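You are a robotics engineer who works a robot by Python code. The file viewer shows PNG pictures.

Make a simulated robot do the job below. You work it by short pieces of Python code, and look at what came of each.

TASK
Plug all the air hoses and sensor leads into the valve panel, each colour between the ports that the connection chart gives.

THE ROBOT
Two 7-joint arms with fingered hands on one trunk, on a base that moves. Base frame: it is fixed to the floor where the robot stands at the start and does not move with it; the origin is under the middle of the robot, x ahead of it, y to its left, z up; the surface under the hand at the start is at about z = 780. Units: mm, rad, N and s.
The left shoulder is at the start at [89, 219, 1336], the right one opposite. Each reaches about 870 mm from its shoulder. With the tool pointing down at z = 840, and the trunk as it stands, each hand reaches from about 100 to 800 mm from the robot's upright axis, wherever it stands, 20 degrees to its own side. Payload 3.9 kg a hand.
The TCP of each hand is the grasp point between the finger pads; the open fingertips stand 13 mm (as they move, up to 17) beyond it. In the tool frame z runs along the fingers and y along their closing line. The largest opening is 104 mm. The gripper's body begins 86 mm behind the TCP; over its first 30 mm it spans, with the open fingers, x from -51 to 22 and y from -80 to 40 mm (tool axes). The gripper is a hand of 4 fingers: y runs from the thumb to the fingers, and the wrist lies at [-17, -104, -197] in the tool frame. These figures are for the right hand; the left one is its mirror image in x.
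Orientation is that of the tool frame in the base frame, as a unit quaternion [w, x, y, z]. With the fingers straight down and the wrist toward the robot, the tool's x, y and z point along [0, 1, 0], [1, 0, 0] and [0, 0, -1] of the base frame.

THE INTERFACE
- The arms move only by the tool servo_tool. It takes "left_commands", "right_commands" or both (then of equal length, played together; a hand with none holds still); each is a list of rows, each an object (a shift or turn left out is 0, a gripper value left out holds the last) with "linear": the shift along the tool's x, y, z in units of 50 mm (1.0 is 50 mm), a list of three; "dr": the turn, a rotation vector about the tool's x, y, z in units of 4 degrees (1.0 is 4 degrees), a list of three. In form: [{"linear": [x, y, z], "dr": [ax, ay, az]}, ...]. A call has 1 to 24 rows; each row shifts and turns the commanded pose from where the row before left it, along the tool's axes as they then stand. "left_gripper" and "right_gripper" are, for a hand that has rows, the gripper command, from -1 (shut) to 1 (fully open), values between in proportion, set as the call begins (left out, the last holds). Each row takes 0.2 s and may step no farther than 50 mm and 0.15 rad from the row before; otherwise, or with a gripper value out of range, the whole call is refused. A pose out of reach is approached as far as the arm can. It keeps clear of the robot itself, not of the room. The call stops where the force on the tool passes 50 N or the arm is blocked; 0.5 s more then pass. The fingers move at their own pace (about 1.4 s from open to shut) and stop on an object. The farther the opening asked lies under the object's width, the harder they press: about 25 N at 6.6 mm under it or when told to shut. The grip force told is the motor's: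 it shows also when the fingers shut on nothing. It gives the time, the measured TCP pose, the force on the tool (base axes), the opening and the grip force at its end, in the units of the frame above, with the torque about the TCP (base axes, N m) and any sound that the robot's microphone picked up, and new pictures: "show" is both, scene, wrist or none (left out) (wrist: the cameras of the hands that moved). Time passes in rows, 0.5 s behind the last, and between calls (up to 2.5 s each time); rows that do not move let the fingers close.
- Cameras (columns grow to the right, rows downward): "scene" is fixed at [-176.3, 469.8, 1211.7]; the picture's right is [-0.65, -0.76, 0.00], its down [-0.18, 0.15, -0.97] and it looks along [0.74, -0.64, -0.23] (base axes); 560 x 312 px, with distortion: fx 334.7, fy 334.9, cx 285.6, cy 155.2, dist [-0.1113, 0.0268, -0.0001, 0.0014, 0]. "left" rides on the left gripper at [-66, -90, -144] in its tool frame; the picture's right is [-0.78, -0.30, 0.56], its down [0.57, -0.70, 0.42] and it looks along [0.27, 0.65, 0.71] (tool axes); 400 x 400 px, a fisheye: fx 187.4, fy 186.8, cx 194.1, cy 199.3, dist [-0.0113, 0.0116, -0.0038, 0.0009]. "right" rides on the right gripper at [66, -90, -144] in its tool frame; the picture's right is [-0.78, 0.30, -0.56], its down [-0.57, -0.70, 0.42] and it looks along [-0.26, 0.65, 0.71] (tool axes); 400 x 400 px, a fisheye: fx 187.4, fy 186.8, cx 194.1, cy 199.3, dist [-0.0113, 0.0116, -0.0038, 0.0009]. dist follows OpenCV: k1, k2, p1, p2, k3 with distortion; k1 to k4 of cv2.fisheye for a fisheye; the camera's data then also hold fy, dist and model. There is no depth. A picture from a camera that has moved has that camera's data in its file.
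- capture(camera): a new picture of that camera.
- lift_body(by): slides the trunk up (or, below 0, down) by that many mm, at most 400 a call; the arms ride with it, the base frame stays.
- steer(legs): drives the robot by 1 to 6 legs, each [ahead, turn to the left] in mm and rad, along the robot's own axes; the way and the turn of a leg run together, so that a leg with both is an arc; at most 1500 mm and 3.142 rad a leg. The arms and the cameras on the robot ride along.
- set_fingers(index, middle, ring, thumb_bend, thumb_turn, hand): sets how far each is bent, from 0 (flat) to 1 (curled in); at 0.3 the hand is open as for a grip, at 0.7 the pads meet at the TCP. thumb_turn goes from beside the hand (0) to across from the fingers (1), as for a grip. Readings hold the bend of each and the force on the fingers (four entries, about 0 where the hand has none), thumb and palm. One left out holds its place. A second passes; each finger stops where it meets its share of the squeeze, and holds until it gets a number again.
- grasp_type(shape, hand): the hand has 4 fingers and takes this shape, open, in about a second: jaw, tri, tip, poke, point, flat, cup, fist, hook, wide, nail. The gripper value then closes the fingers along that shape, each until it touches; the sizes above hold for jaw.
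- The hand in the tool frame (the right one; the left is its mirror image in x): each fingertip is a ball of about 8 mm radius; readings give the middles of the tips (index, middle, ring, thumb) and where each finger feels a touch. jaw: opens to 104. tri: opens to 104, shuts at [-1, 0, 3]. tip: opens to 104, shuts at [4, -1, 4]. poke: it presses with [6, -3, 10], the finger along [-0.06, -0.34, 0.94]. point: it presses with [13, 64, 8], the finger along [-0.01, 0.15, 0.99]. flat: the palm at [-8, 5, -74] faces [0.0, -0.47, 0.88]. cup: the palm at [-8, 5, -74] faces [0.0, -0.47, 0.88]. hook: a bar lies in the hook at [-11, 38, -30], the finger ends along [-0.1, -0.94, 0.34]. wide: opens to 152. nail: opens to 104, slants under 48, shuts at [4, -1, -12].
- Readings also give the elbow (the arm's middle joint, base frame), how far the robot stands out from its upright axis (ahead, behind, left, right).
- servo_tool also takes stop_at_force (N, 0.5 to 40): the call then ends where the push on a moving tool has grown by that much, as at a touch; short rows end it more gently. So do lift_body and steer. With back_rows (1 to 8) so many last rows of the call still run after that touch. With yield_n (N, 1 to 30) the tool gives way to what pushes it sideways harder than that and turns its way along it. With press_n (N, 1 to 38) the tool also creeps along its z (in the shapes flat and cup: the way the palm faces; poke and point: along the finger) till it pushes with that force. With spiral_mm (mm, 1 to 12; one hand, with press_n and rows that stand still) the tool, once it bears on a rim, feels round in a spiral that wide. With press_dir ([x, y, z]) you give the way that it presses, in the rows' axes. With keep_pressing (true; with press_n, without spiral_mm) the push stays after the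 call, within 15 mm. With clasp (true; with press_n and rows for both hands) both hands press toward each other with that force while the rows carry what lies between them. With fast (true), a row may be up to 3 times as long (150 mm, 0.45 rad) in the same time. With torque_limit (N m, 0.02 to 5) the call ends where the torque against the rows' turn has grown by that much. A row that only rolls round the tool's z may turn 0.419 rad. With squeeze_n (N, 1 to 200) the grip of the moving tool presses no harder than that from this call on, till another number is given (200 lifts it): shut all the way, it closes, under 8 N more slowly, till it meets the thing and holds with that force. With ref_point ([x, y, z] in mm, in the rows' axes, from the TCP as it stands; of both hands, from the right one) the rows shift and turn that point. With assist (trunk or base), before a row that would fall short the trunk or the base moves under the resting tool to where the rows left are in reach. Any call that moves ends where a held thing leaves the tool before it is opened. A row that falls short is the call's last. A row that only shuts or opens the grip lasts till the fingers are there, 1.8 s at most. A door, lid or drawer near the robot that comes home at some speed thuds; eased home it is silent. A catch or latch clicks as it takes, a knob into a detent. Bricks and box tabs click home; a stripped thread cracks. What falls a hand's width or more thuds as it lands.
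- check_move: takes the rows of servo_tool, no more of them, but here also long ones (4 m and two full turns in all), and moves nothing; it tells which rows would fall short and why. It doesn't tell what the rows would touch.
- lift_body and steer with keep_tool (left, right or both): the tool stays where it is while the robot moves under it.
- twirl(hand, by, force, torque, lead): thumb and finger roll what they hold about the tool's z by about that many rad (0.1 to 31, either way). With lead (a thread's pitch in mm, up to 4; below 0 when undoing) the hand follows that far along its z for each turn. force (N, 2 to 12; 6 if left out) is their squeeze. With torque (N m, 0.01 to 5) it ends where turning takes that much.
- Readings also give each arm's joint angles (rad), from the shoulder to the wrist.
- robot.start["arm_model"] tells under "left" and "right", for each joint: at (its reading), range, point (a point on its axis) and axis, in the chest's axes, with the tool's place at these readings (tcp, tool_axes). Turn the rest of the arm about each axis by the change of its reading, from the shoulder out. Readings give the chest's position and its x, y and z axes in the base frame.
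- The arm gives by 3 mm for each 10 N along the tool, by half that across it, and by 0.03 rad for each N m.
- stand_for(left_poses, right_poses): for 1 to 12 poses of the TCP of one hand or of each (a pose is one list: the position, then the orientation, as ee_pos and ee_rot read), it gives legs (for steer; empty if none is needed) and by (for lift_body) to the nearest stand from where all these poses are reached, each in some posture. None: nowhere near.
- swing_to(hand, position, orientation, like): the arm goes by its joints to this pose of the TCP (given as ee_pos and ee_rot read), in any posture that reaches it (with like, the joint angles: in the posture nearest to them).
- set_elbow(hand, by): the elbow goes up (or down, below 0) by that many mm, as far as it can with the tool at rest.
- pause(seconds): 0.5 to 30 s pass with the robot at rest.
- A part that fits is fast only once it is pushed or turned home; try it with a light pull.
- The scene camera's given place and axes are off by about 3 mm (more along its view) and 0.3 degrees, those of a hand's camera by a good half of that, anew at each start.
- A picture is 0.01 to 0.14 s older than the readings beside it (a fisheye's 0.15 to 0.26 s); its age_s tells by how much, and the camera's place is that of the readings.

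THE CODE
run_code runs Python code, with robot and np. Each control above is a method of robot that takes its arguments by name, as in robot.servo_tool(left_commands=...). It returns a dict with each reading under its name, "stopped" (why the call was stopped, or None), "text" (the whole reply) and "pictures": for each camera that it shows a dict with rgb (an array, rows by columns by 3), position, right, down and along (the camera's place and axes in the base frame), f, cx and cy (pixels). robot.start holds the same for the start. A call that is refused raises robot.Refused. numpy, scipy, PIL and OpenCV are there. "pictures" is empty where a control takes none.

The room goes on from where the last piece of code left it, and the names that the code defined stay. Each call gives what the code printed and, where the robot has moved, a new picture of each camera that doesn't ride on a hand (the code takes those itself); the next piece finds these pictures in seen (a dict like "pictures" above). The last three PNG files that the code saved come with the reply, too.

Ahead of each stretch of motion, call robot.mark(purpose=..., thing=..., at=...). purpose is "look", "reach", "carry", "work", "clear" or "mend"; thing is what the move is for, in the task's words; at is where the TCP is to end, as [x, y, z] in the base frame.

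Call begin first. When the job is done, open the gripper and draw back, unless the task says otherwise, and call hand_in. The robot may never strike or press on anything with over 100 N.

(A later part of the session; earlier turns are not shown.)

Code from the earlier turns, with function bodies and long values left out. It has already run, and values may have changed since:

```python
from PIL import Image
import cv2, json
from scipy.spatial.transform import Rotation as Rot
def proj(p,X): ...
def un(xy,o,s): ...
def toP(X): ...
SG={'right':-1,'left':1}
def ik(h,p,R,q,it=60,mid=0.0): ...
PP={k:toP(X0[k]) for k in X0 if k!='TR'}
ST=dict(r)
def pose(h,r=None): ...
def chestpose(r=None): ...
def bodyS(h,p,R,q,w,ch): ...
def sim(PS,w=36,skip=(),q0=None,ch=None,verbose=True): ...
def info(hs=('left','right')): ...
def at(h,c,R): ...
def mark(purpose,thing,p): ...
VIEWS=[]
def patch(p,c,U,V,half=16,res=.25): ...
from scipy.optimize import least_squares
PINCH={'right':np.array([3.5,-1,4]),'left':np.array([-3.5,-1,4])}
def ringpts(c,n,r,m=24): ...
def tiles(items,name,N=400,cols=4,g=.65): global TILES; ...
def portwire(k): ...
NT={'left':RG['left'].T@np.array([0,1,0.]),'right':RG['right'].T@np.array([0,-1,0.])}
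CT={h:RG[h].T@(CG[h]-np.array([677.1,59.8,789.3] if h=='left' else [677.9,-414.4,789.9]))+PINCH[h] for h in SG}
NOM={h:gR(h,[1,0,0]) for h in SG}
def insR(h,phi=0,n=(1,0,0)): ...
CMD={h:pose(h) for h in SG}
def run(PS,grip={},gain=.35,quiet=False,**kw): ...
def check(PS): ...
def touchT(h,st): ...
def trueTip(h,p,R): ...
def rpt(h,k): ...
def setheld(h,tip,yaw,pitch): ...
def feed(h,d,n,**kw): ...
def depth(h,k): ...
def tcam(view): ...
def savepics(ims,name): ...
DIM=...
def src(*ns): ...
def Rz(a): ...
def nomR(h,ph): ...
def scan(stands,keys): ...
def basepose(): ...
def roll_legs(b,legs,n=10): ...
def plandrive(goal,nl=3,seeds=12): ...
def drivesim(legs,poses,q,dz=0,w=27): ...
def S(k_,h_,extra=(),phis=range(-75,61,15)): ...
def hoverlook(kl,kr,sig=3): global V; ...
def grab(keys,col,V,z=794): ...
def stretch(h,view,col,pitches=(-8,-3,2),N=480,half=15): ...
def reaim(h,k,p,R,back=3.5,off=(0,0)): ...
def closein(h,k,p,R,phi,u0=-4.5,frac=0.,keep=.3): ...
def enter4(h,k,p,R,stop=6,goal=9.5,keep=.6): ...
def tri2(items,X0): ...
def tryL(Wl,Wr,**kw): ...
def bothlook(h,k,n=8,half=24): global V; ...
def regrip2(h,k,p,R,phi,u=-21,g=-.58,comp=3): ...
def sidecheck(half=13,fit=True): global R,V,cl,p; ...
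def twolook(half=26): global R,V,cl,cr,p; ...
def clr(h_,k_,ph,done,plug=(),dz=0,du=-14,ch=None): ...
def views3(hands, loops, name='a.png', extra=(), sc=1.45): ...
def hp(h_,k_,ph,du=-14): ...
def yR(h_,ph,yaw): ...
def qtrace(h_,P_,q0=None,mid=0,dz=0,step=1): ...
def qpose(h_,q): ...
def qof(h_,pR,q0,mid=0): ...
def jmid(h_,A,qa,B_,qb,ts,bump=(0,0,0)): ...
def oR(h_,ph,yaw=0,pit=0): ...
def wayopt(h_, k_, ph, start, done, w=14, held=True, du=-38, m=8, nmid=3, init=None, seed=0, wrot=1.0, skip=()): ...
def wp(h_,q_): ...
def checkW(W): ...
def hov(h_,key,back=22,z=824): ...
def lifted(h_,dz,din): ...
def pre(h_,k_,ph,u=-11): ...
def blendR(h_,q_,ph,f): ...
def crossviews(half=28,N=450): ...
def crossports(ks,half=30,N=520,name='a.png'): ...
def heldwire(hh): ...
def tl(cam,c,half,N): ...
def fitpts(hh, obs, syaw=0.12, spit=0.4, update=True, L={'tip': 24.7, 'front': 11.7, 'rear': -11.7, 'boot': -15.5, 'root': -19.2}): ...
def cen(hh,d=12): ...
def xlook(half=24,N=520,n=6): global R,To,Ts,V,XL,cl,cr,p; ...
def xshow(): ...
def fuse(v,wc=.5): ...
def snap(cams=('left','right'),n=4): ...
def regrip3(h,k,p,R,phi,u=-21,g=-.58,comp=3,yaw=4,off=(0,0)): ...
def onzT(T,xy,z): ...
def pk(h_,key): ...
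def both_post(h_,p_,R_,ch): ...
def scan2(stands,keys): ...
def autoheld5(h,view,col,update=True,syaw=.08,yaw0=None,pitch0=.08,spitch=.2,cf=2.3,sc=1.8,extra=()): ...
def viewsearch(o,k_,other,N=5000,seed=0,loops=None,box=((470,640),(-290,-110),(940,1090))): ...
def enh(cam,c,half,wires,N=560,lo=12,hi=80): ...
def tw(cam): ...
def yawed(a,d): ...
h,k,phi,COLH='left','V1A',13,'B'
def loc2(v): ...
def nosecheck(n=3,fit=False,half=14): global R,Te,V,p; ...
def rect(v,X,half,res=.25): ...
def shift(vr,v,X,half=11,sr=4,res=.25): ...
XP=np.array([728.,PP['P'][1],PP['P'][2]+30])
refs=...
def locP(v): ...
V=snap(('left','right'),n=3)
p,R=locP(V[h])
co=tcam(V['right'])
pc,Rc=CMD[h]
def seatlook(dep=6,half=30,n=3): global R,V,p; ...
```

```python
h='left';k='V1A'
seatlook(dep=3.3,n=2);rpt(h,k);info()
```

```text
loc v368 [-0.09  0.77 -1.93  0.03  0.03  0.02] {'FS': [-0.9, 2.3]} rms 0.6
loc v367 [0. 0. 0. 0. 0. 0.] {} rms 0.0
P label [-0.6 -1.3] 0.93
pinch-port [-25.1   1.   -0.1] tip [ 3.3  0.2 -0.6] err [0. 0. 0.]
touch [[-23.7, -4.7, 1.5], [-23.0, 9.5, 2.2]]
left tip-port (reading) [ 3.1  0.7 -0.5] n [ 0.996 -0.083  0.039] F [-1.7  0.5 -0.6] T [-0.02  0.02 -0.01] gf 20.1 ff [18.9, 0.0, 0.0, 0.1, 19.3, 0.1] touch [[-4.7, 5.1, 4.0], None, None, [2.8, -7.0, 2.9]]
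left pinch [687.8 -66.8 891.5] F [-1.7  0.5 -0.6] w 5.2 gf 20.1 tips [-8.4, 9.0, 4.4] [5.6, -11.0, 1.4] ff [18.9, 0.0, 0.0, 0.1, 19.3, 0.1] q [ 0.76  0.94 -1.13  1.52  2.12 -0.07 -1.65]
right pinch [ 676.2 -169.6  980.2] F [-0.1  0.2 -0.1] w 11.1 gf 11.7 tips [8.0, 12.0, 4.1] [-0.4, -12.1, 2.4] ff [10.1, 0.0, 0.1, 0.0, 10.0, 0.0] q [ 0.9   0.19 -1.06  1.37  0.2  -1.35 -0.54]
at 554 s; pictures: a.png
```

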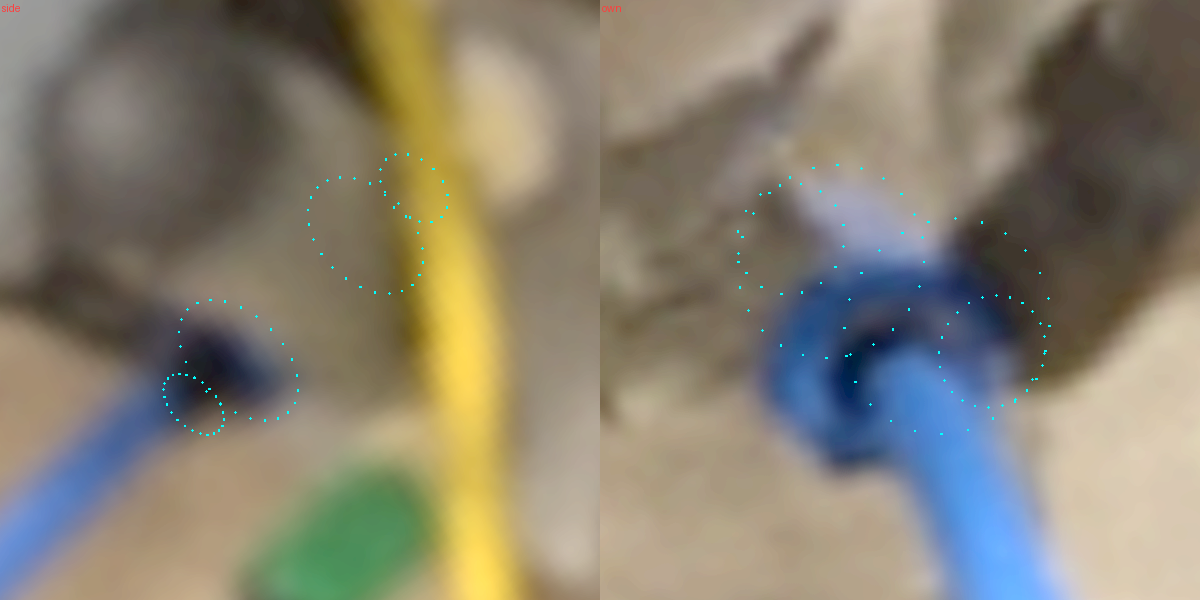

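```python
mark('work','blue hose plug into V1 A',pose(h)[0]+[18,0,0])
pc,Rc=CMD[h]
PS={h:[(pc+[0.6,-.7,.5],Rc),(pc+[1.4,-1.4,1.0],Rc),(pc+[2.6,-1.9,1.3],Rc),(pc+[4.0,-2.0,1.4],Rc),(pc+[5.5,-2.0,1.4],Rc)]}
r=run(PS,gain=0,quiet=True,stop_at_force=6);print(r['stopped']);rpt(h,k)
seatlook(dep=depth(h,k),n=2)
```

```text
>> stopped in row 4 (left hand): the force on the tool changed by as much as was asked; the commanded pose now lies on the row's line, as far along as the tool got
stopped in row 4 (left hand): the force on the tool changed by as much as was asked; the commanded pose now lies on the row's line, as far along as the tool got
left tip-port (reading) [2.  0.7 0.6] n [ 0.996 -0.078  0.039] F [-3.7  2.8  0.6] T [-0.   -0.01  0.09] gf 24.7 ff [18.9, 0.0, 0.0, 0.1, 23.0, 0.0] touch [[-6.3, 3.2, 4.9], None, None, [3.4, -7.3, 2.7]]
loc v370 [-0.13  0.41 -1.77  0.04  0.03  0.01] {'FS': [-0.5, 2.1]} rms 0.5
loc v369 [0. 0. 0. 0. 0. 0.] {} rms 0.0
P label [-0.8 -1. ] 0.89
pinch-port [-25.9   1.1   1.4] tip [2.5 0.3 0.9] err [0. 0. 0.]
touch [[-25.4, -3.8, 0.7], [-23.6, 10.1, 4.1]]
at 556 s; pictures: scene, a.png
```

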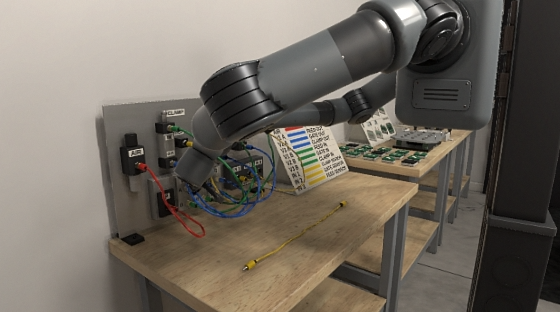

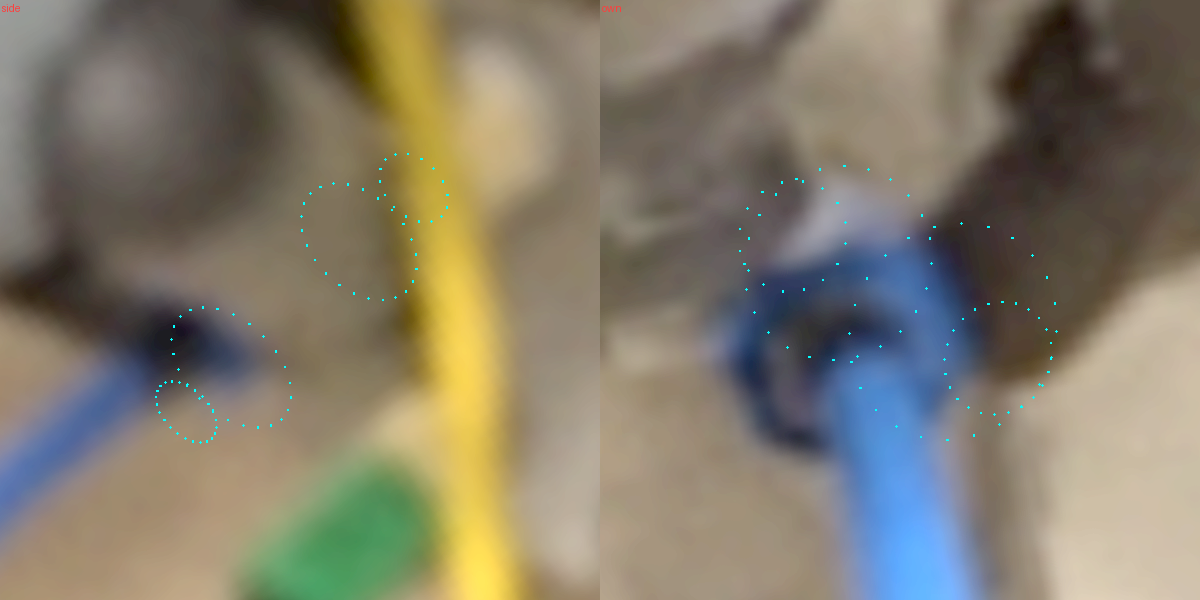

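```python
co,cw=tcam(V['right']),tcam(V['left'])
print('cams',(co['position']-PP[k]).round(),(cw['position']-PP[k]).round())
print({n:(PP[n]-PP[k]).round(1).tolist() for n in PP if np.linalg.norm(PP[n]-PP[k])<110})
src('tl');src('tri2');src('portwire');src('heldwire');print(DIM)
Ts=tl(co,PP[k]-[22,0,0],30,600);To=tl(cw,PP[k]-[24,0,0],20,600)
tiles([(co,PP[k]-[22,0,0],70,portwire(k),'side'),(cw,PP[k]-[24,0,0],50,portwire(k),'own'),(co,PP[k]-[30,0,0],22,[],'side'),(cw,PP[k]-[24,0,0],22,[],'own')],'a.png',N=640,cols=2,g=.55)
```

```text
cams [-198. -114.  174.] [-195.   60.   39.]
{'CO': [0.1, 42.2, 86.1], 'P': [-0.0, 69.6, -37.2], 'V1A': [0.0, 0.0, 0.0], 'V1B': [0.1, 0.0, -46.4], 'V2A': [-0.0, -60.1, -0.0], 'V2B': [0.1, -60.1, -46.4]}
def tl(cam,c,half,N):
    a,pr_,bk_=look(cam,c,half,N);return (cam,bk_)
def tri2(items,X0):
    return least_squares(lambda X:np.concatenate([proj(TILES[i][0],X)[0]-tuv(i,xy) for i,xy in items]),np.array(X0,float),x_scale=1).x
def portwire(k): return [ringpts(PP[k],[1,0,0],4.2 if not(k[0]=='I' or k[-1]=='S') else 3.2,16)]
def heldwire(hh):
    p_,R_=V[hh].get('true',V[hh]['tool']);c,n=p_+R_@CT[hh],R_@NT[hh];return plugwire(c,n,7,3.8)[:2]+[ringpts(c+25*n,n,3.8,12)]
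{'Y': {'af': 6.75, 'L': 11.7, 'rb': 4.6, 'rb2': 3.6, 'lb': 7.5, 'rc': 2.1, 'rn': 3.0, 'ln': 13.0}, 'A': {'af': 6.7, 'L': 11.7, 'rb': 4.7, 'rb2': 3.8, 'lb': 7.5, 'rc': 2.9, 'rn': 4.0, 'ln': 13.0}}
at 556 s; pictures: a.png
```

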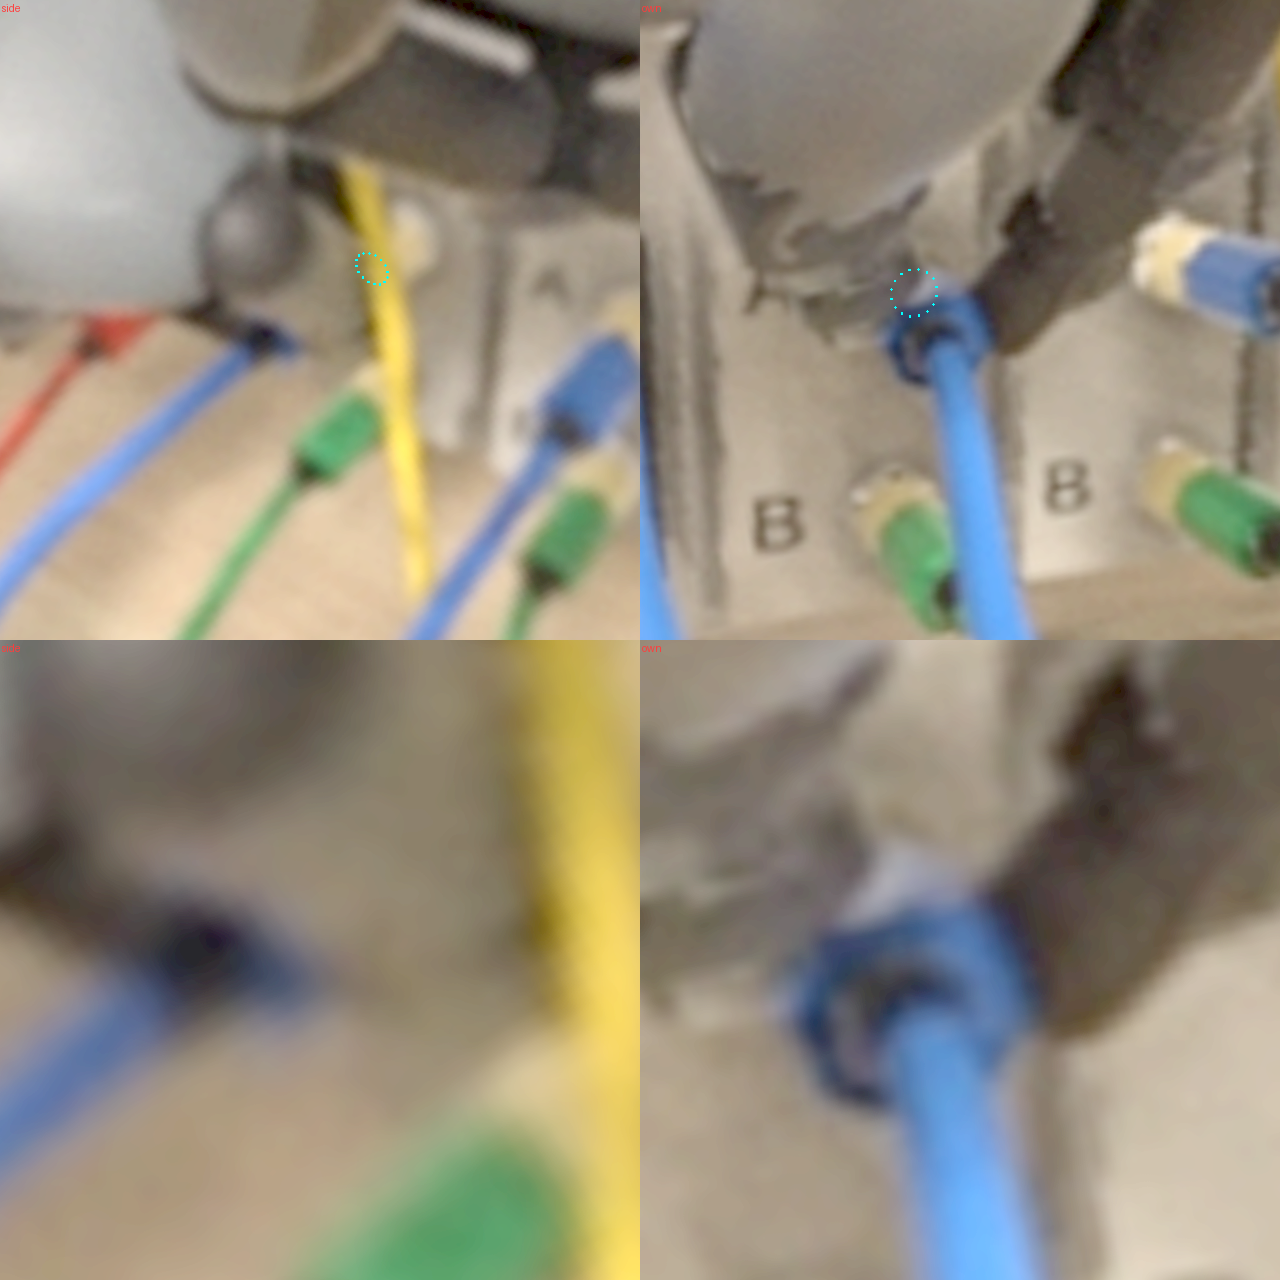

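```python
T0=tl(co,PP[k]-[30,0,0],22,640);T1=tl(cw,PP[k]-[24,0,0],22,640)
def tri3(items,X0): 
    s_=least_squares(lambda X:np.concatenate([proj(c_,X)[0]-b_(np.array(xy,float)) for (c_,b_),xy in items]),np.array(X0,float));return s_.x,s_.fun.round(2)
X,rs=tri3([(T0,(165,345)),(T1,(285,385))],PP[k]-[40,0,0]);print('root',(X-PP[k]).round(1),rs)
X,rs=tri3([(T0,(205,310)),(T1,(255,365))],PP[k]-[40,0,0]);print('boot',(X-PP[k]).round(1),rs)
sv=(CT[h].copy(),NT[h].copy())
w=autoheld5(h,V[h],'B',update=True,yaw0=-.05,syaw=.25,extra=[(T0,(205,310),-15.5,.8)])
savepics([w.pic(400)],'b.png')
t,n=trueTip(h,p,R);print('tip-port',(t-PP[k]).round(1),n.round(3),'c',(p+R@CT[h]-PP[k]).round(1))
tiles([(co,PP[k]-[22,0,0],35,heldwire(h)+portwire(k),'side'),(cw,PP[k]-[24,0,0],22,heldwire(h)+portwire(k),'own')],'a.png',N=600,cols=2,g=.55)
```

```text
root [-37.9   7.4  -0.7] [-0.29 -0.08 -0.17  0.1 ]
boot [-33.    7.6  -0.6] [ 0.01  0.    0.   -0.  ]
left c [ 5.   2.9 -2.5] yaw -8.5 pitch -9.0 roll 31 cd [ 0.3 -0.1] tip [30.4 -0.9 -6.5] cost 111 yaw0 -2.9 | touch [[-0.0, -4.7, -1.7], [3.1, 7.9, 4.7]] | alt [(114, [30.2, -0.9, -5.6]), (118, [31.2, -2.1, -2.8]), (253, [30.4, 2.4, 0.0]), (255, [30.0, 2.5, -0.2])]
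tip-port [ 3.8  2.5 -7.8] [ 0.974 -0.055 -0.221] c [-21.5   4.   -2.1]
at 556 s; pictures: b.png, a.png
```

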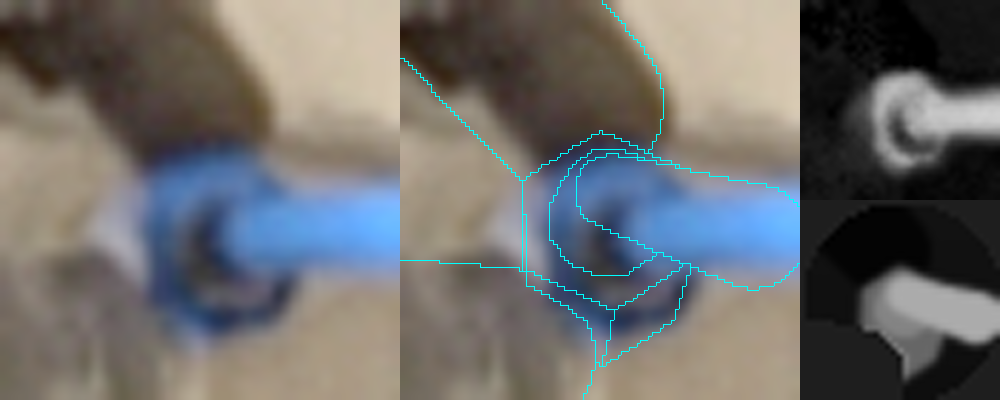

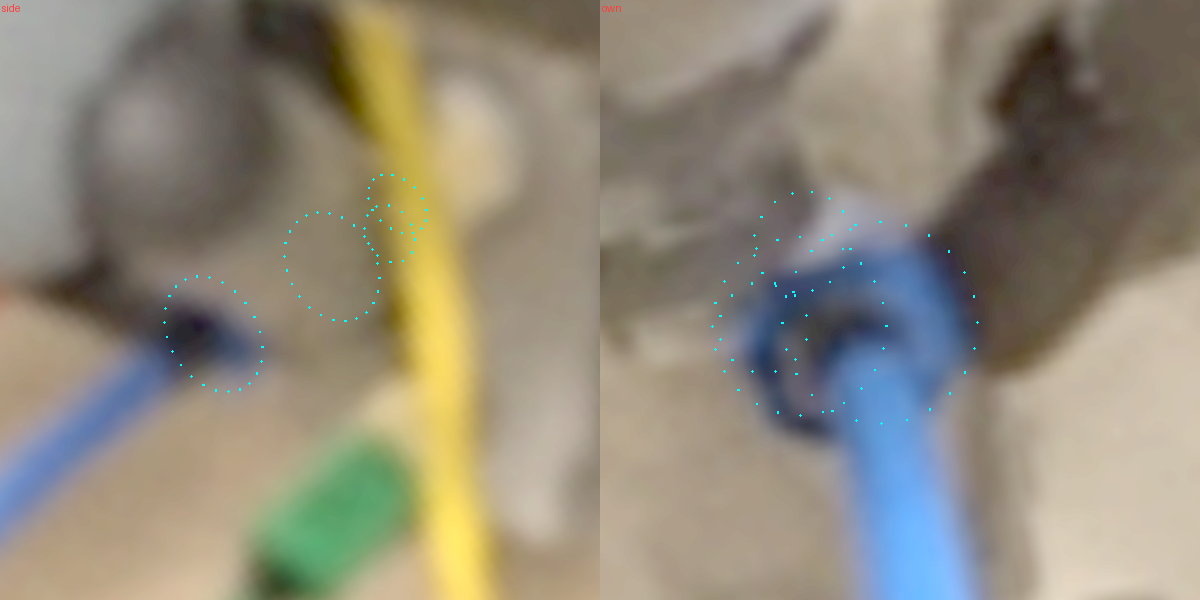

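```python
CT[h],NT[h]=sv
Q=NOM[h];print('NOM',Q.round(2),'PINCH',PINCH[h])
for vid in range(len(VIEWS)-12,len(VIEWS)):
    v=VIEWS[vid]
    if v['cam']!='left': continue
    st=v['st'];t=touchT(h,st);f_=np.array(st['left_fingertips'],float)[[0,3]]
    if t is None: continue
    p_,R_=v['tool']
    print(vid,'tips(hand)',((f_-PINCH[h])@Q.T).round(1).tolist(),'touch(hand)',((t-PINCH[h])@Q.T).round(1).tolist(),'normals(panel)',[(R_@un(t[i]-f_[i])).round(2).tolist() for i in range(2)],'F',toP(st['left_force']).round(1),'T',toP(st['left_ft_torque']).round(2),'pinch',(p_+R_@PINCH[h]-PP[k]).round(1),'handyaw %.1f'%np.degrees(np.arctan2((R_@Q[0])[1],(R_@Q[0])[0])))
def seatw(kk): return [ringpts(PP[kk]+[x,0,0],[1,0,0],r_) for x,r_ in ((0,7),(-23.4,7),(-31,3.5))]
Wn=seatw('V2A')+seatw('V1B')+seatw('V2B')+portwire(k)
tiles([(co,PP[k]+[-10,-30,-20],60,Wn,'side'),(cw,PP[k]+[-10,-30,-20],60,Wn,'own')],'a.png',N=700,cols=2,g=.6)
```

```text
NOM [[ 0.65  0.15  0.74]
 [ 0.24 -0.97 -0.02]
 [ 0.72  0.19 -0.67]] PINCH [-3.9 -1.   3.7]
Traceback (most recent call last):
  File "code340", line 9, in <module>
    print(vid,'tips(hand)',((f_-PINCH[h])@Q.T).round(1).tolist(),'touch(hand)',((t-PINCH[h])@Q.T).round(1).tolist(),'normals(panel)',[(R_@un(t[i]-f_[i])).round(2).tolist() for i in range(2)],'F',toP(st['left_force']).round(1),'T',toP(st['left_ft_torque']).round(2),'pinch',(p_+R_@PINCH[h]-PP[k]).round(1),'handyaw %.1f'%np.degrees(np.arctan2((R_@Q[0])[1],(R_@Q[0])[0])))
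                                                                                                                                          ~~^^^^^^^^^^^^
TypeError: un() missing 2 required positional arguments: 'o' and 's'
at 556 s; pictures: none, as the robot has not moved
```

```python
unit=lambda a: np.asarray(a,float)/np.linalg.norm(a)
for vid in range(len(VIEWS)-16,len(VIEWS)):
    v=VIEWS[vid]
    if v['cam']!='left': continue
    st=v['st'];t=touchT(h,st);f_=np.array(st['left_fingertips'],float)[[0,3]]
    if t is None: continue
    p_,R_=v['tool']
    print(vid,'tips(hand)',((f_-PINCH[h])@Q.T).round(1).tolist(),'touch(hand)',((t-PINCH[h])@Q.T).round(1).tolist(),'normals(panel)',[(R_@unit(t[i]-f_[i])).round(2).tolist() for i in range(2)],'F',toP(st['left_force']).round(1),'T',toP(st['left_ft_torque']).round(2),'pinch',(p_+R_@PINCH[h]-PP[k]).round(1),'handyaw %.1f'%np.degrees(np.arctan2((R_@Q[0])[1],(R_@Q[0])[0])),'pitch %.1f'%np.degrees(np.arcsin((R_@Q[0])[2])))
def seatw(kk): return [ringpts(PP[kk]+[x,0,0],[1,0,0],r_) for x,r_ in ((0,7),(-23.4,7),(-31,3.5))]
Wn=seatw('V2A')+seatw('V1B')+seatw('V2B')+portwire(k)
tiles([(co,PP[k]+[-10,-30,-20],60,Wn,'side'),(cw,PP[k]+[-10,-30,-20],60,Wn,'own')],'a.png',N=700,cols=2,g=.6)
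```

```text
356 tips(hand) [[-0.5, -12.2, -0.4], [-1.5, 12.9, -1.0]] touch(hand) [[-0.7, -7.3, -0.3], [-0.5, 6.8, -1.0]] normals(panel) [[-1.0, 0.02, 0.05], [0.99, 0.1, -0.03]] F [ 0.3  0.6 -0.2] T [-0.01 -0.04  0.  ] pinch [-338.8   61.7  -99.2] handyaw 86.5 pitch 0.1
359 tips(hand) [[-0.6, -10.3, -1.8], [4.1, 11.6, 8.7]] touch(hand) [[0.8, -6.3, 0.4], [2.5, 6.9, 6.5]] normals(panel) [[0.32, 0.91, 0.28], [-0.3, -0.93, -0.22]] F [-0.3  1.  -0.8] T [-0.03 -0.03 -0.01] pinch [-38.2   0.9   3. ] handyaw -0.6 pitch -2.7
361 tips(hand) [[-0.8, -11.9, -1.1], [3.1, 13.4, 4.6]] touch(hand) [[0.6, -7.2, 1.2], [2.7, 8.3, 3.8]] normals(panel) [[0.18, 0.96, 0.2], [0.04, -1.0, 0.06]] F [0.5 0.7 0.2] T [ 0.01 -0.05  0.04] pinch [-31.9   1.3  -1.1] handyaw 6.8 pitch -5.8
363 tips(hand) [[-0.8, -11.9, -1.1], [3.1, 13.4, 4.6]] touch(hand) [[0.7, -8.3, 0.4], [2.0, 7.7, 4.4]] normals(panel) [[0.28, 0.95, 0.14], [-0.06, -0.98, 0.18]] F [0.2 1.1 0.2] T [-0.   -0.01  0.01] pinch [-30.8   0.4   0.3] handyaw 6.9 pitch -5.7
365 tips(hand) [[-0.9, -10.8, -1.8], [3.0, 12.0, 6.5]] touch(hand) [[0.6, -6.1, 0.4], [2.9, 7.4, 4.2]] normals(panel) [[0.19, 0.96, 0.19], [0.07, -0.97, -0.25]] F [-1.7  0.5 -0.6] T [-0.02  0.02 -0.01] pinch [-25.1   1.6   1. ] handyaw 6.8 pitch -5.8
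367 tips(hand) [[-0.9, -10.8, -1.8], [3.0, 12.0, 6.5]] touch(hand) [[0.6, -6.1, 0.4], [2.9, 7.4, 4.2]] normals(panel) [[0.19, 0.96, 0.19], [0.07, -0.97, -0.25]] F [-1.7  0.5 -0.6] T [-0.02  0.02 -0.01] pinch [-25.1   1.6   1. ] handyaw 6.8 pitch -5.8
369 tips(hand) [[-1.7, -8.5, -0.0], [5.5, 11.6, 7.7]] touch(hand) [[-0.0, -4.7, -1.7], [3.1, 7.9, 4.7]] normals(panel) [[0.22, 0.79, -0.57], [-0.39, -0.85, -0.35]] F [-3.7  2.8  0.6] T [-0.   -0.01  0.09] pinch [-25.9   1.7   2.3] handyaw 7.1 pitch -5.8
at 556 s; pictures: a.png
```

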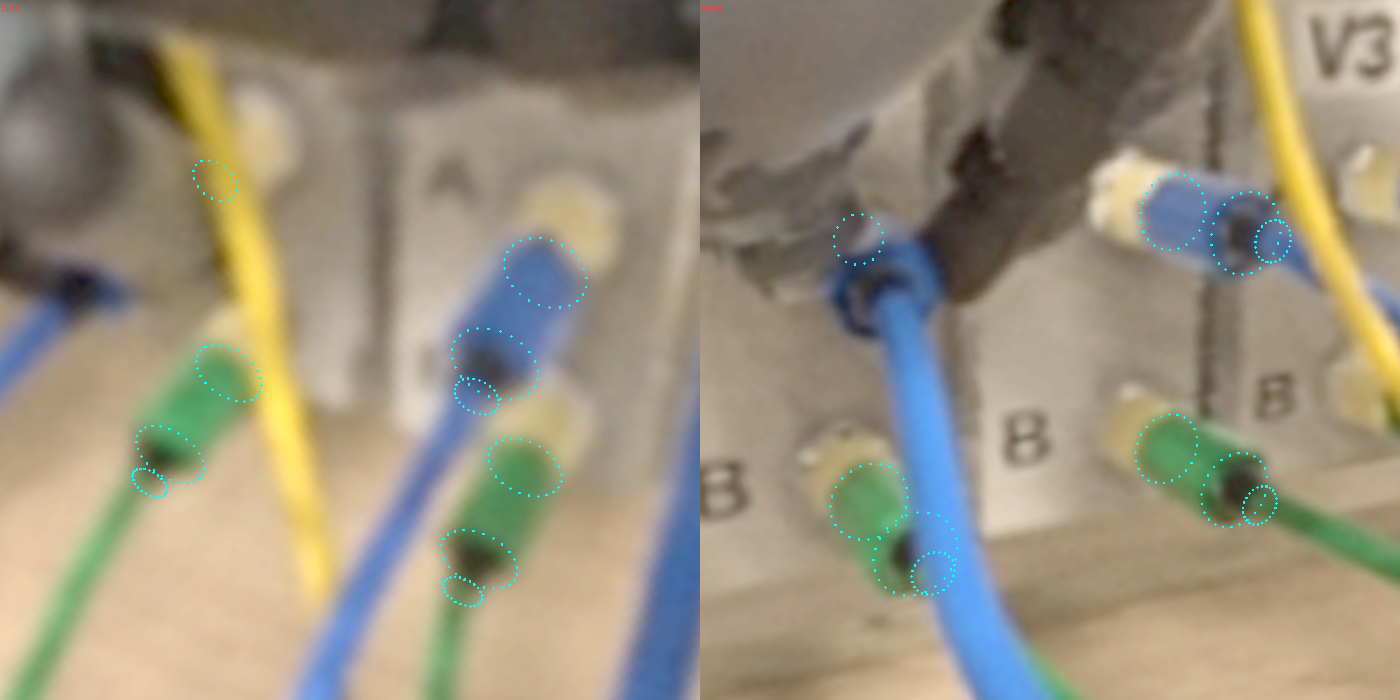

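```python
def about(h_,c,rv,d=(0,0,0),base=None):
    pc,Rc=base or CMD[h_];Q_=Rot.from_rotvec(np.radians(rv)).as_matrix();return (c+Q_@(pc-c)+np.array(d,float),Q_@Rc)
tipc=PP[k]+[3,0.5,1]
for yw in (0,4,8,12):
    PS={h:[about(h,tipc,[0,0,yw*(i+1)/4]) for i in range(4)]}
    print(yw,'pinch',(PS[h][-1][0]+PS[h][-1][1]@PINCH[h]-PP[k]).round(1));q=sim(PS,w=14,skip=(k,));check(PS)
print(ST['left_fingertips'],ST['left_finger bends'] if 'left_finger bends' in ST else [x for x in ST if x.startswith('left')])
```

```text
0 pinch [-26.4   1.4   1.1]
left n 4 ikerr 0 margin (np.float64(0.74), 3, 5) q [ 0.78  0.94 -1.15  1.52  2.12 -0.06 -1.63] [('~yC', (-9.3, 0, 44)), ('~bC', (9.6, 3, 18)), ('CO', (17.0, 0, 30)), ('~gC', (20.8, 3, 49))]
arm-arm (23, 3)
check: every row is in reach
4 pinch [-26.4  -0.7   1.1]
left n 4 ikerr 0 margin (np.float64(0.61), 3, 5) q [ 0.93  0.97 -1.37  1.56  2.25  0.12 -1.61] [('~yC', (-15.5, 3, 44)), ('~bC', (11.2, 0, 18)), ('~gC', (12.5, 3, 49)), ('CO', (17.6, 0, 30))]
arm-arm (19, 3)
check: every row is in reach
8 pinch [-26.2  -2.7   1.1]
left n 4 ikerr 0 margin (np.float64(0.47), 3, 5) q [ 1.04  0.97 -1.51  1.58  2.4   0.25 -1.64] [('~yC', (-20.8, 3, 44)), ('~gC', (4.1, 3, 49)), ('~bC', (12.8, 0, 18)), ('CO', (18.3, 0, 30))]
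arm-arm (13, 3)
check: every row is in reach
12 pinch [-25.9  -4.8   1.1]
left n 4 ikerr 0 margin (np.float64(0.34), 3, 5) q [ 1.11  0.95 -1.6   1.59  2.52  0.36 -1.67] [('~yC', (-21.5, 2, 44)), ('~gC', (-4.1, 3, 49)), ('~bC', (14.3, 0, 30)), ('CO', (18.9, 0, 30))]
arm-arm (8, 3)
check: every row is in reach
[[-7.1, 7.0, 2.6], [10.4, -2.1, -57.7], [29.9, -4.0, -64.7], [8.0, -10.0, 2.5]] ['left_ee_pos', 'left_ee_rot', 'left_force', 'left_ft_torque', 'left_grip_width', 'left_grip_force', 'left_shape', 'left_bend', 'left_finger forces', 'left_fingertips', 'left_joint angles', 'left_elbow', "left joints allow a turn about the tool's z of", 'left_mean force', 'left_touch']
at 556 s; pictures: scene
```

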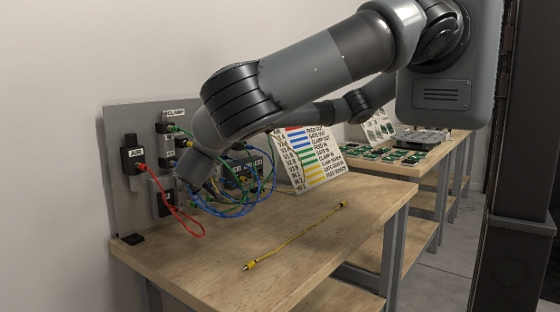

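```python
N_=6
PS={h:[about(h,tipc,[0,0,6.5*(i+1)/N_],np.array([1.2,-.8,-.7])*(i+1)/N_) for i in range(N_)]}
r=run(PS,gain=0,quiet=True,stop_at_force=6);print(r['stopped']);rpt(h,k)
def hstate(h,st=None):
    st=st or ST;Q=NOM[h];t=touchT(h,st);f_=np.array(st[h+'_fingertips'],float)[[0,3]];p_,R_=pose(h);d=R_@(f_[1]-f_[0])*SG[h]
    print('tips(hand)',((f_-PINCH[h])@Q.T).round(1).tolist(),'gap %.1f'%np.linalg.norm(d),'pinch-line yaw(panel) %.1f'%np.degrees(np.arctan2(-d[0],d[1])),'touch(hand)',None if t is None else ((t-PINCH[h])@Q.T).round(1).tolist(),'normals',None if t is None else [(R_@unit(t[i]-f_[i])).round(2).tolist() for i in range(2)],'handyaw %.1f'%np.degrees(np.arctan2((R_@Q[0])[1],(R_@Q[0])[0])))
hstate(h)
seatlook(dep=4,n=2)
```

```text
None
left tip-port (reading) [2.4 1.5 0.5] n [0.998 0.038 0.041] F [-5.2  5.9  0.2] T [ 0.06 -0.04  0.12] gf 24.9 ff [18.1, 0.1, 0.0, 0.0, 24.0, 0.0] touch [[-4.8, 0.6, 4.0], None, None, [5.6, -7.4, 3.3]]
tips(hand) [[-1.5, -7.3, -1.2], [5.2, 12.7, 9.9]] gap 23.9 pinch-line yaw(panel) -4.8 touch(hand) [[-0.1, -1.8, -0.5], [4.9, 8.5, 5.9]] normals [[-0.0, 0.99, -0.11], [0.11, -0.85, -0.52]] handyaw 13.7
loc v372 [ 0.04  1.25 -0.83 -0.    0.03  0.03] {'FS': [-1.5, 1.0]} rms 0.5
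loc v371 [0. 0. 0. 0. 0. 0.] {} rms 0.0
pinch-port [-25.5  -1.1   1.9] tip [2.8 1.4 1.4] err [-0.9  1.7  0.5]
touch [[-25.2, -3.0, 1.7], [-22.6, 9.4, 5.4]]
at 557 s; pictures: scene, a.png
```

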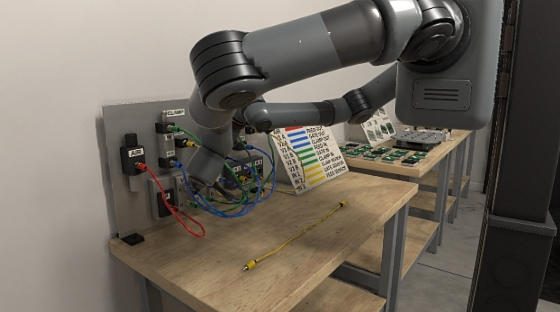

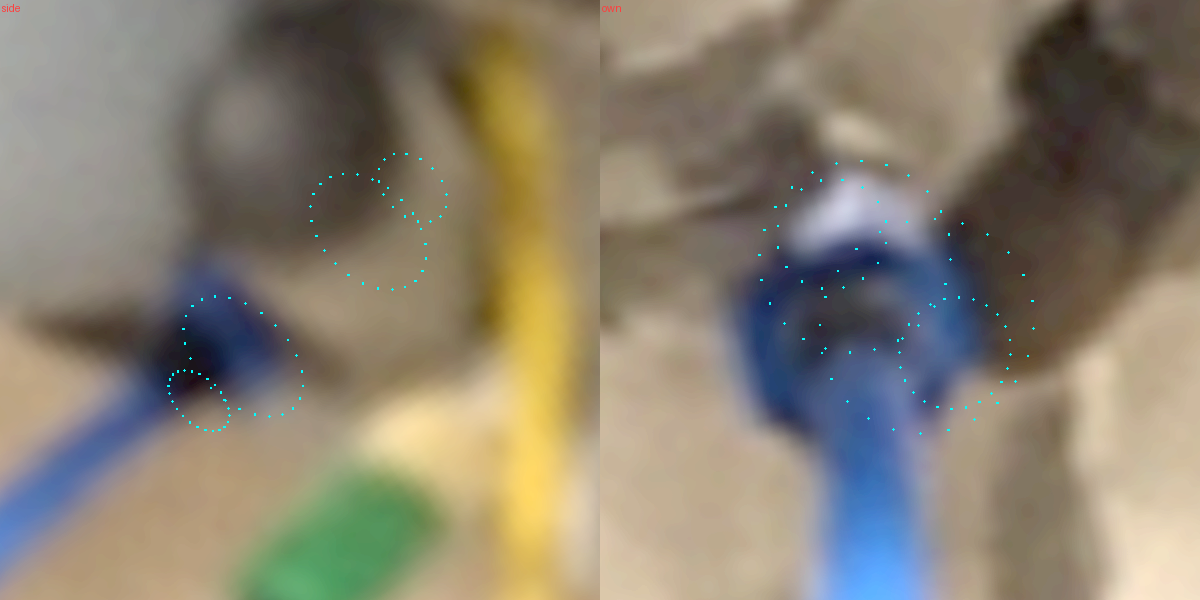

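```python
r=feed(h,[0.3,2.6,-.3],3);rpt(h,k);hstate(h)
```

```text
left tip-port (reading) [2.5 2.  0.3] n [0.998 0.038 0.041] F [-4.8  3.7 -0.1] T [ 0.02 -0.04  0.11] gf 24.6 ff [19.2, 0.1, 0.1, 0.0, 23.3, 0.0] touch [[-5.0, 0.8, 4.7], None, None, [4.5, -7.0, 3.2]]
tips(hand) [[-1.5, -7.3, -1.2], [5.2, 12.7, 9.9]] gap 23.9 pinch-line yaw(panel) -4.8 touch(hand) [[0.3, -2.0, -1.1], [4.2, 7.9, 5.2]] normals [[0.08, 0.97, -0.21], [0.01, -0.86, -0.51]] handyaw 13.7
at 558 s; pictures: scene
```

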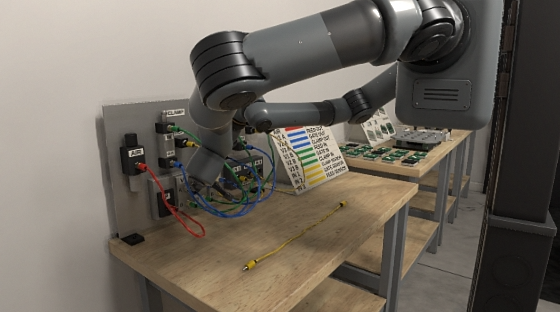

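```python
r=feed(h,[0.,2.8,0],3);rpt(h,k);hstate(h);print('err',(pose(h)[0]-CMD[h][0]).round(1))
```

```text
left tip-port (reading) [3.4 2.2 1.1] n [0.999 0.031 0.041] F [-4.8  1.2  0.4] T [-0.01 -0.06  0.08] gf 24.9 ff [22.2, 0.1, 0.0, 0.0, 22.7, 0.0] touch [[-6.1, 1.9, 3.3], None, None, [5.1, -6.9, 3.2]]
tips(hand) [[-1.5, -7.3, -1.2], [6.0, 9.8, 9.7]] gap 21.7 pinch-line yaw(panel) -10.0 touch(hand) [[-1.3, -3.3, -0.8], [4.6, 7.9, 5.7]] normals [[-0.19, 0.98, -0.1], [-0.23, -0.65, -0.72]] handyaw 13.3
err [-0.2 -2.8  1.4]
at 559 s; pictures: scene
```

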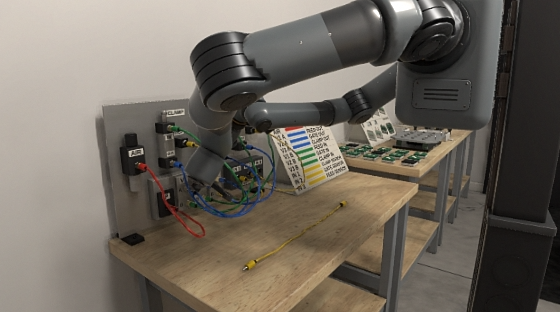

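```python
V=snap(('left','right'),n=2);loc2(V['right']);p,R=locP(V['left']);co,cw=tcam(V['right']),tcam(V['left']);hstate(h);rpt(h,k)
dep=3.5;ax=[ringpts(PP[k]+[x+dep,0,0],[1,0,0],r_) for x,r_ in ((-13,7),(-36.4,7),(-44,3.5))]+portwire(k)
tiles([(co,PP[k]-[22,0,0],30,ax,'side'),(cw,PP[k]-[24,0,0],20,ax,'own'),(co,PP[k]-[22,0,0],70,seatw('V1B')+seatw('V2A'),'side'),(cw,PP[k]-[24,0,0],55,seatw('V1B')+seatw('V2A'),'own')],'a.png',N=600,cols=2,g=.6)
print(ST['left_bend'],ST['left_grip_width'])
```

```text
loc v374 [ 0.14  1.62 -0.26 -0.03  0.01  0.04] {'FS': [-2.0, 0.3]} rms 0.4
loc v373 [0. 0. 0. 0. 0. 0.] {} rms 0.0
tips(hand) [[-1.5, -7.3, -1.2], [6.0, 9.8, 9.7]] gap 21.7 pinch-line yaw(panel) -10.0 touch(hand) [[-1.3, -3.3, -0.8], [4.6, 7.9, 5.7]] normals [[-0.19, 0.98, -0.1], [-0.23, -0.65, -0.72]] handyaw 13.3
left tip-port (reading) [3.4 2.2 1.1] n [0.999 0.031 0.041] F [-4.8  1.2  0.4] T [-0.01 -0.06  0.08] gf 24.9 ff [22.2, 0.1, 0.0, 0.0, 22.7, 0.0] touch [[-6.1, 1.9, 3.3], None, None, [5.1, -6.9, 3.2]]
[0.71, 1.0, 1.0, 0.68, 1.0] 3.2
at 559 s; pictures: a.png
```

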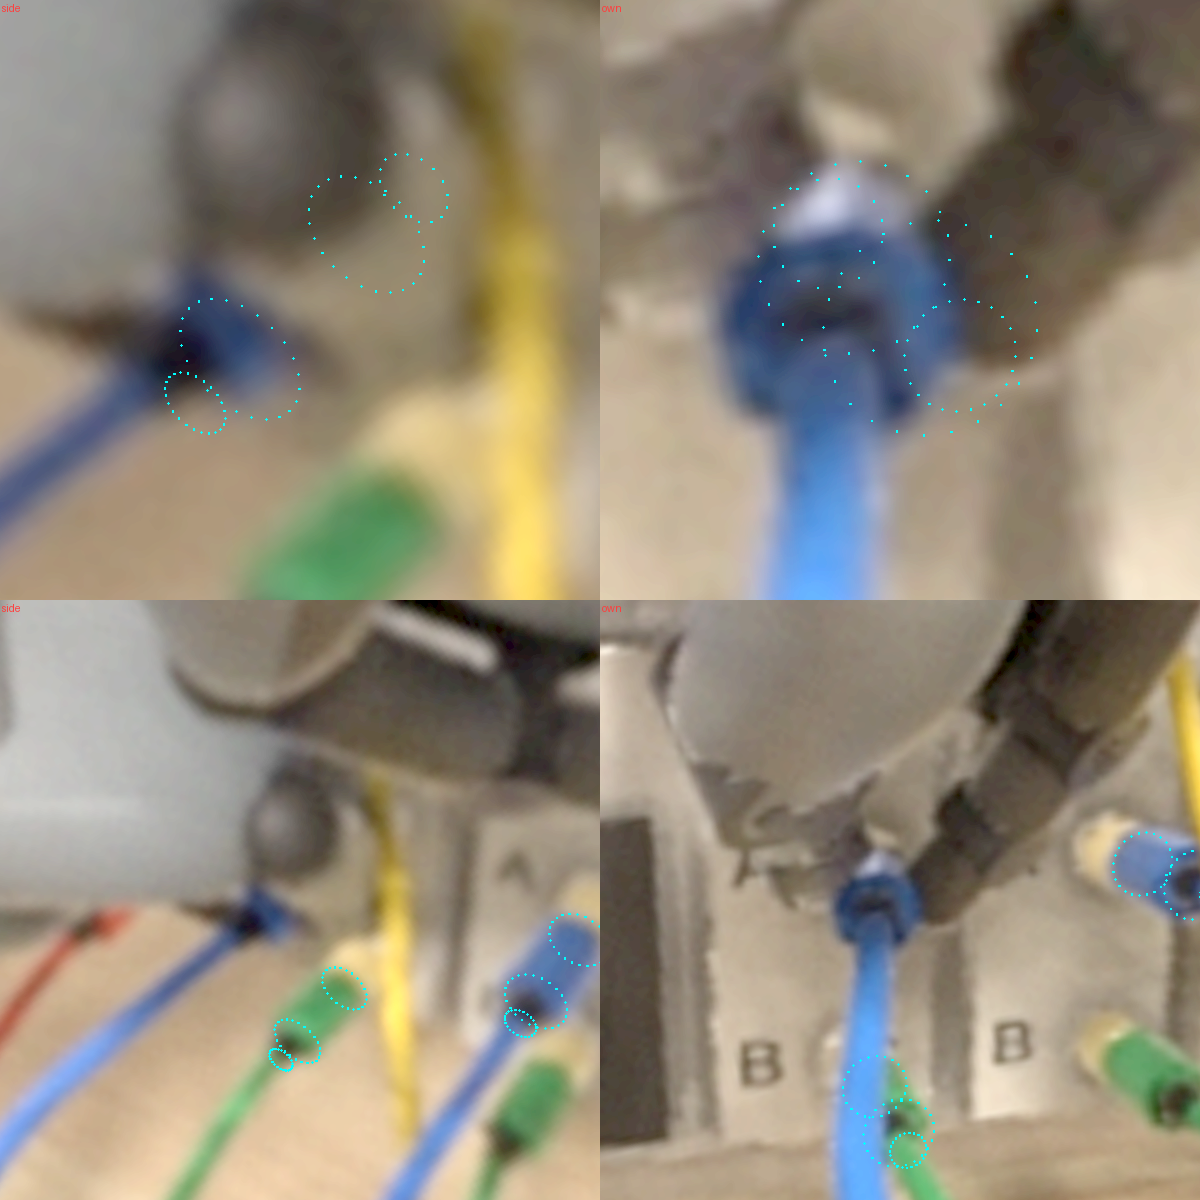

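```python
def armarm(PSl,PSr,ql=None,qr=None):
    ch=chestpose();B={}
    for hh,P_ in (('left',PSl),('right',PSr)):
        q=np.array(ST[hh+'_joint angles'])
        for p_,R_ in P_: q,e,m_,_=ik(hh,ch[1].T@(p_-ch[0]),ch[1].T@R_,q,it=30)
        B[hh]=bodyS(hh,p_,R_,q,14,ch)
    d=np.linalg.norm(B['left'][0][:,None]-B['right'][0][None],axis=2)-B['left'][1][:,None]-B['right'][1][None];i,j=np.unravel_index(d.argmin(),d.shape)
    return round(d.min()),(i,B['left'][2],B['left'][0][i].round().tolist(),B['left'][1][i]),(j,B['right'][0][j].round().tolist(),B['right'][1][j])
tipc=PP[k]+[3,0.5,1]
for yw in (0,5,10,14):
    L_=[about(h,tipc,[0,0,yw*(i+1)/4]) for i in range(4)]
    for d in ((0,0,0),(0,-20,0),(-10,-15,15)):
        print(yw,d,armarm(L_,[(CMD['right'][0]+d,CMD['right'][1])]))
    PS={h:L_};sim(PS,w=14,skip=(k,));check(PS)
for d in ((0,-20,0),(-10,-15,15)):
    sim({'right':[(CMD['right'][0]+np.array(d)*(i+1)/2,CMD['right'][1]) for i in range(2)]},w=14,skip=('FO',))
```

```text
0 (0, 0, 0) (20, (np.int64(44), 55, [624.0, -71.0, 966.0], np.float64(22.0)), (np.int64(8), [627.0, -117.0, 996.0], np.float64(12.166666666666666)))
0 (0, -20, 0) (36, (np.int64(9), 55, [635.0, -90.0, 956.0], np.float64(13.0)), (np.int64(7), [638.0, -142.0, 988.0], np.float64(11.333333333333334)))
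0 (-10, -15, 15) (41, (np.int64(9), 55, [635.0, -90.0, 956.0], np.float64(13.0)), (np.int64(6), [639.0, -142.0, 995.0], np.float64(10.5)))
left n 4 ikerr 0 margin (np.float64(0.54), 0, 5) q [ 0.98  0.97 -1.44  1.56  2.32  0.19 -1.62] [('~yC', (-15.6, 3, 44)), ('~gC', (11.9, 0, 49)), ('~bC', (13.5, 0, 30)), ('CO', (18.1, 0, 38))]
arm-arm (20, 3)
check: every row is in reach
5 (0, 0, 0) (14, (np.int64(44), 55, [624.0, -79.0, 966.0], np.float64(22.0)), (np.int64(8), [627.0, -117.0, 996.0], np.float64(12.166666666666666)))
5 (0, -20, 0) (30, (np.int64(44), 55, [624.0, -79.0, 966.0], np.float64(22.0)), (np.int64(9), [616.0, -132.0, 1004.0], np.float64(13.0)))
5 (-10, -15, 15) (35, (np.int64(44), 55, [624.0, -79.0, 966.0], np.float64(22.0)), (np.int64(7), [628.0, -137.0, 1003.0], np.float64(11.333333333333334)))
left n 4 ikerr 0 margin (np.float64(0.36), 3, 5) q [ 1.07  0.96 -1.56  1.58  2.5   0.32 -1.68] [('~yC', (-23.1, 3, 44)), ('~gC', (1.3, 3, 49)), ('~bC', (14.3, 0, 30)), ('CO', (19.1, 0, 38))]
arm-arm (13, 3)
check: every row is in reach
10 (0, 0, 0) (8, (np.int64(44), 55, [626.0, -87.0, 966.0], np.float64(22.0)), (np.int64(8), [627.0, -117.0, 996.0], np.float64(12.166666666666666)))
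10 (0, -20, 0) (24, (np.int64(44), 55, [626.0, -87.0, 966.0], np.float64(22.0)), (np.int64(8), [627.0, -137.0, 996.0], np.float64(12.166666666666666)))
10 (-10, -15, 15) (29, (np.int64(44), 55, [626.0, -87.0, 966.0], np.float64(22.0)), (np.int64(7), [628.0, -137.0, 1003.0], np.float64(11.333333333333334)))
left n 4 ikerr 0 margin (np.float64(0.22), 3, 5) q [ 1.13  0.93 -1.62  1.59  2.64  0.44 -1.74] [('~yC', (-23.1, 1, 44)), ('~gC', (-9.3, 3, 49)), ('~bC', (15.2, 0, 30)), ('CO', (20.0, 0, 38))]
arm-arm (7, 3)
check: every row is in reach
14 (0, 0, 0) (4, (np.int64(44), 55, [627.0, -93.0, 966.0], np.float64(22.0)), (np.int64(8), [627.0, -117.0, 996.0], np.float64(12.166666666666666)))
14 (0, -20, 0) (19, (np.int64(44), 55, [627.0, -93.0, 966.0], np.float64(22.0)), (np.int64(8), [627.0, -137.0, 996.0], np.float64(12.166666666666666)))
14 (-10, -15, 15) (24, (np.int64(44), 55, [627.0, -93.0, 966.0], np.float64(22.0)), (np.int64(7), [628.0, -137.0, 1003.0], np.float64(11.333333333333334)))
left n 4 ikerr 0 margin (np.float64(0.13), 3, 5) q [ 1.16  0.91 -1.65  1.59  2.73  0.53 -1.77] [('~yC', (-22.6, 1, 44)), ('~gC', (-18.3, 3, 50)), ('~bC', (15.9, 0, 30)), ('CO', (20.8, 0, 38))]
arm-arm (3, 3)
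check: every row is in reach
right n 2 ikerr 0 margin (np.float64(0.62), 0, 2) q [ 0.87  0.25 -1.05  1.43  0.2  -1.36 -0.56] [('~gF', (-7.8, 1, 19)), ('~yC', (23.7, 0, 39)), ('CS', (26.9, 0, 38)), ('FI', (35.8, 1, 30))]
arm-arm (26, 0)
right n 2 ikerr 0 margin (np.float64(0.6), 1, 6) q [ 0.87  0.25 -1.04  1.48  0.2  -1.41 -0.56] [('~gF', (-9.9, 1, 17)), ('~yC', (26.5, 0, 38)), ('CS', (29.1, 0, 37)), ('FI', (30.8, 1, 33))]
arm-arm (28, 0)
at 559 s; pictures: scene
```

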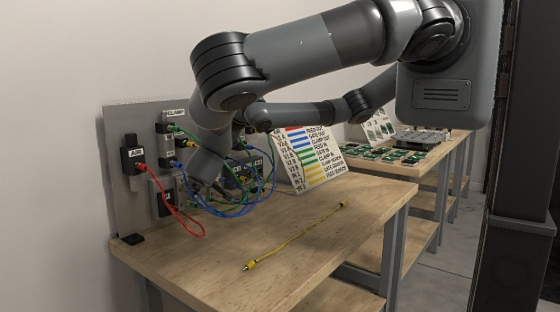

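```python
N_=6;back=[-.8,-1,-1,-.8,-.3,.3]
PS={h:[about(h,tipc,[0,0,8.5*(i+1)/N_],np.array([back[i],0,0])+np.array([0,-1.8,.3])*min(1,(i+1)/3)) for i in range(N_)]}
r=run(PS,gain=0,quiet=True,stop_at_force=6);print(r['stopped']);rpt(h,k);hstate(h);print('err',(pose(h)[0]-CMD[h][0]).round(1))
def v1look(dep):
    global V,p,R,co,cw
    V=snap(('left','right'),n=2);loc2(V['right']);p,R=locP(V['left']);co,cw=tcam(V['right']),tcam(V['left']);print('pinch-port',(p+R@PINCH[h]-PP[k]).round(1))
    ax=[ringpts(PP[k]+[x+dep,0,0],[1,0,0],r_) for x,r_ in ((-13,7),(-36.4,7),(-44,3.5))]+portwire(k)
    tiles([(co,PP[k]-[22,0,0],30,ax,'side'),(cw,PP[k]-[24,0,0],20,ax,'own'),(co,PP[k]-[22,0,0],70,seatw('V1B')+seatw('V2A'),'side'),(cw,PP[k]-[24,0,0],55,seatw('V1B')+seatw('V2A'),'own')],'a.png',N=600,cols=2,g=.6)
v1look(4)
```

```text
None
left tip-port (reading) [3.2 3.6 0.9] n [0.983 0.179 0.046] F [-5.1  4.1  0.8] T [-0.02 -0.01  0.12] gf 24.9 ff [19.6, 0.0, 0.0, 0.0, 23.7, 0.0] touch [[-4.5, 0.4, 3.9], None, None, [6.1, -6.8, 2.7]]
tips(hand) [[-1.6, -5.3, -0.6], [6.6, 11.3, 10.8]] gap 21.7 pinch-line yaw(panel) -3.6 touch(hand) [[-0.0, -1.5, -0.3], [4.9, 8.1, 6.8]] normals [[-0.01, 0.99, -0.16], [-0.07, -0.82, -0.57]] handyaw 21.9
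err [-0.   0.4  0.8]
loc v376 [ 0.01  1.27 -1.15  0.01  0.03  0.03] {'FS': [-1.6, 1.4]} rms 0.6
loc v375 [0. 0. 0. 0. 0. 0.] {} rms 0.0
P label [-1.3 -0.9] 0.97
pinch-port [-24.6  -3.8   1.7]
at 561 s; pictures: scene, a.png
```

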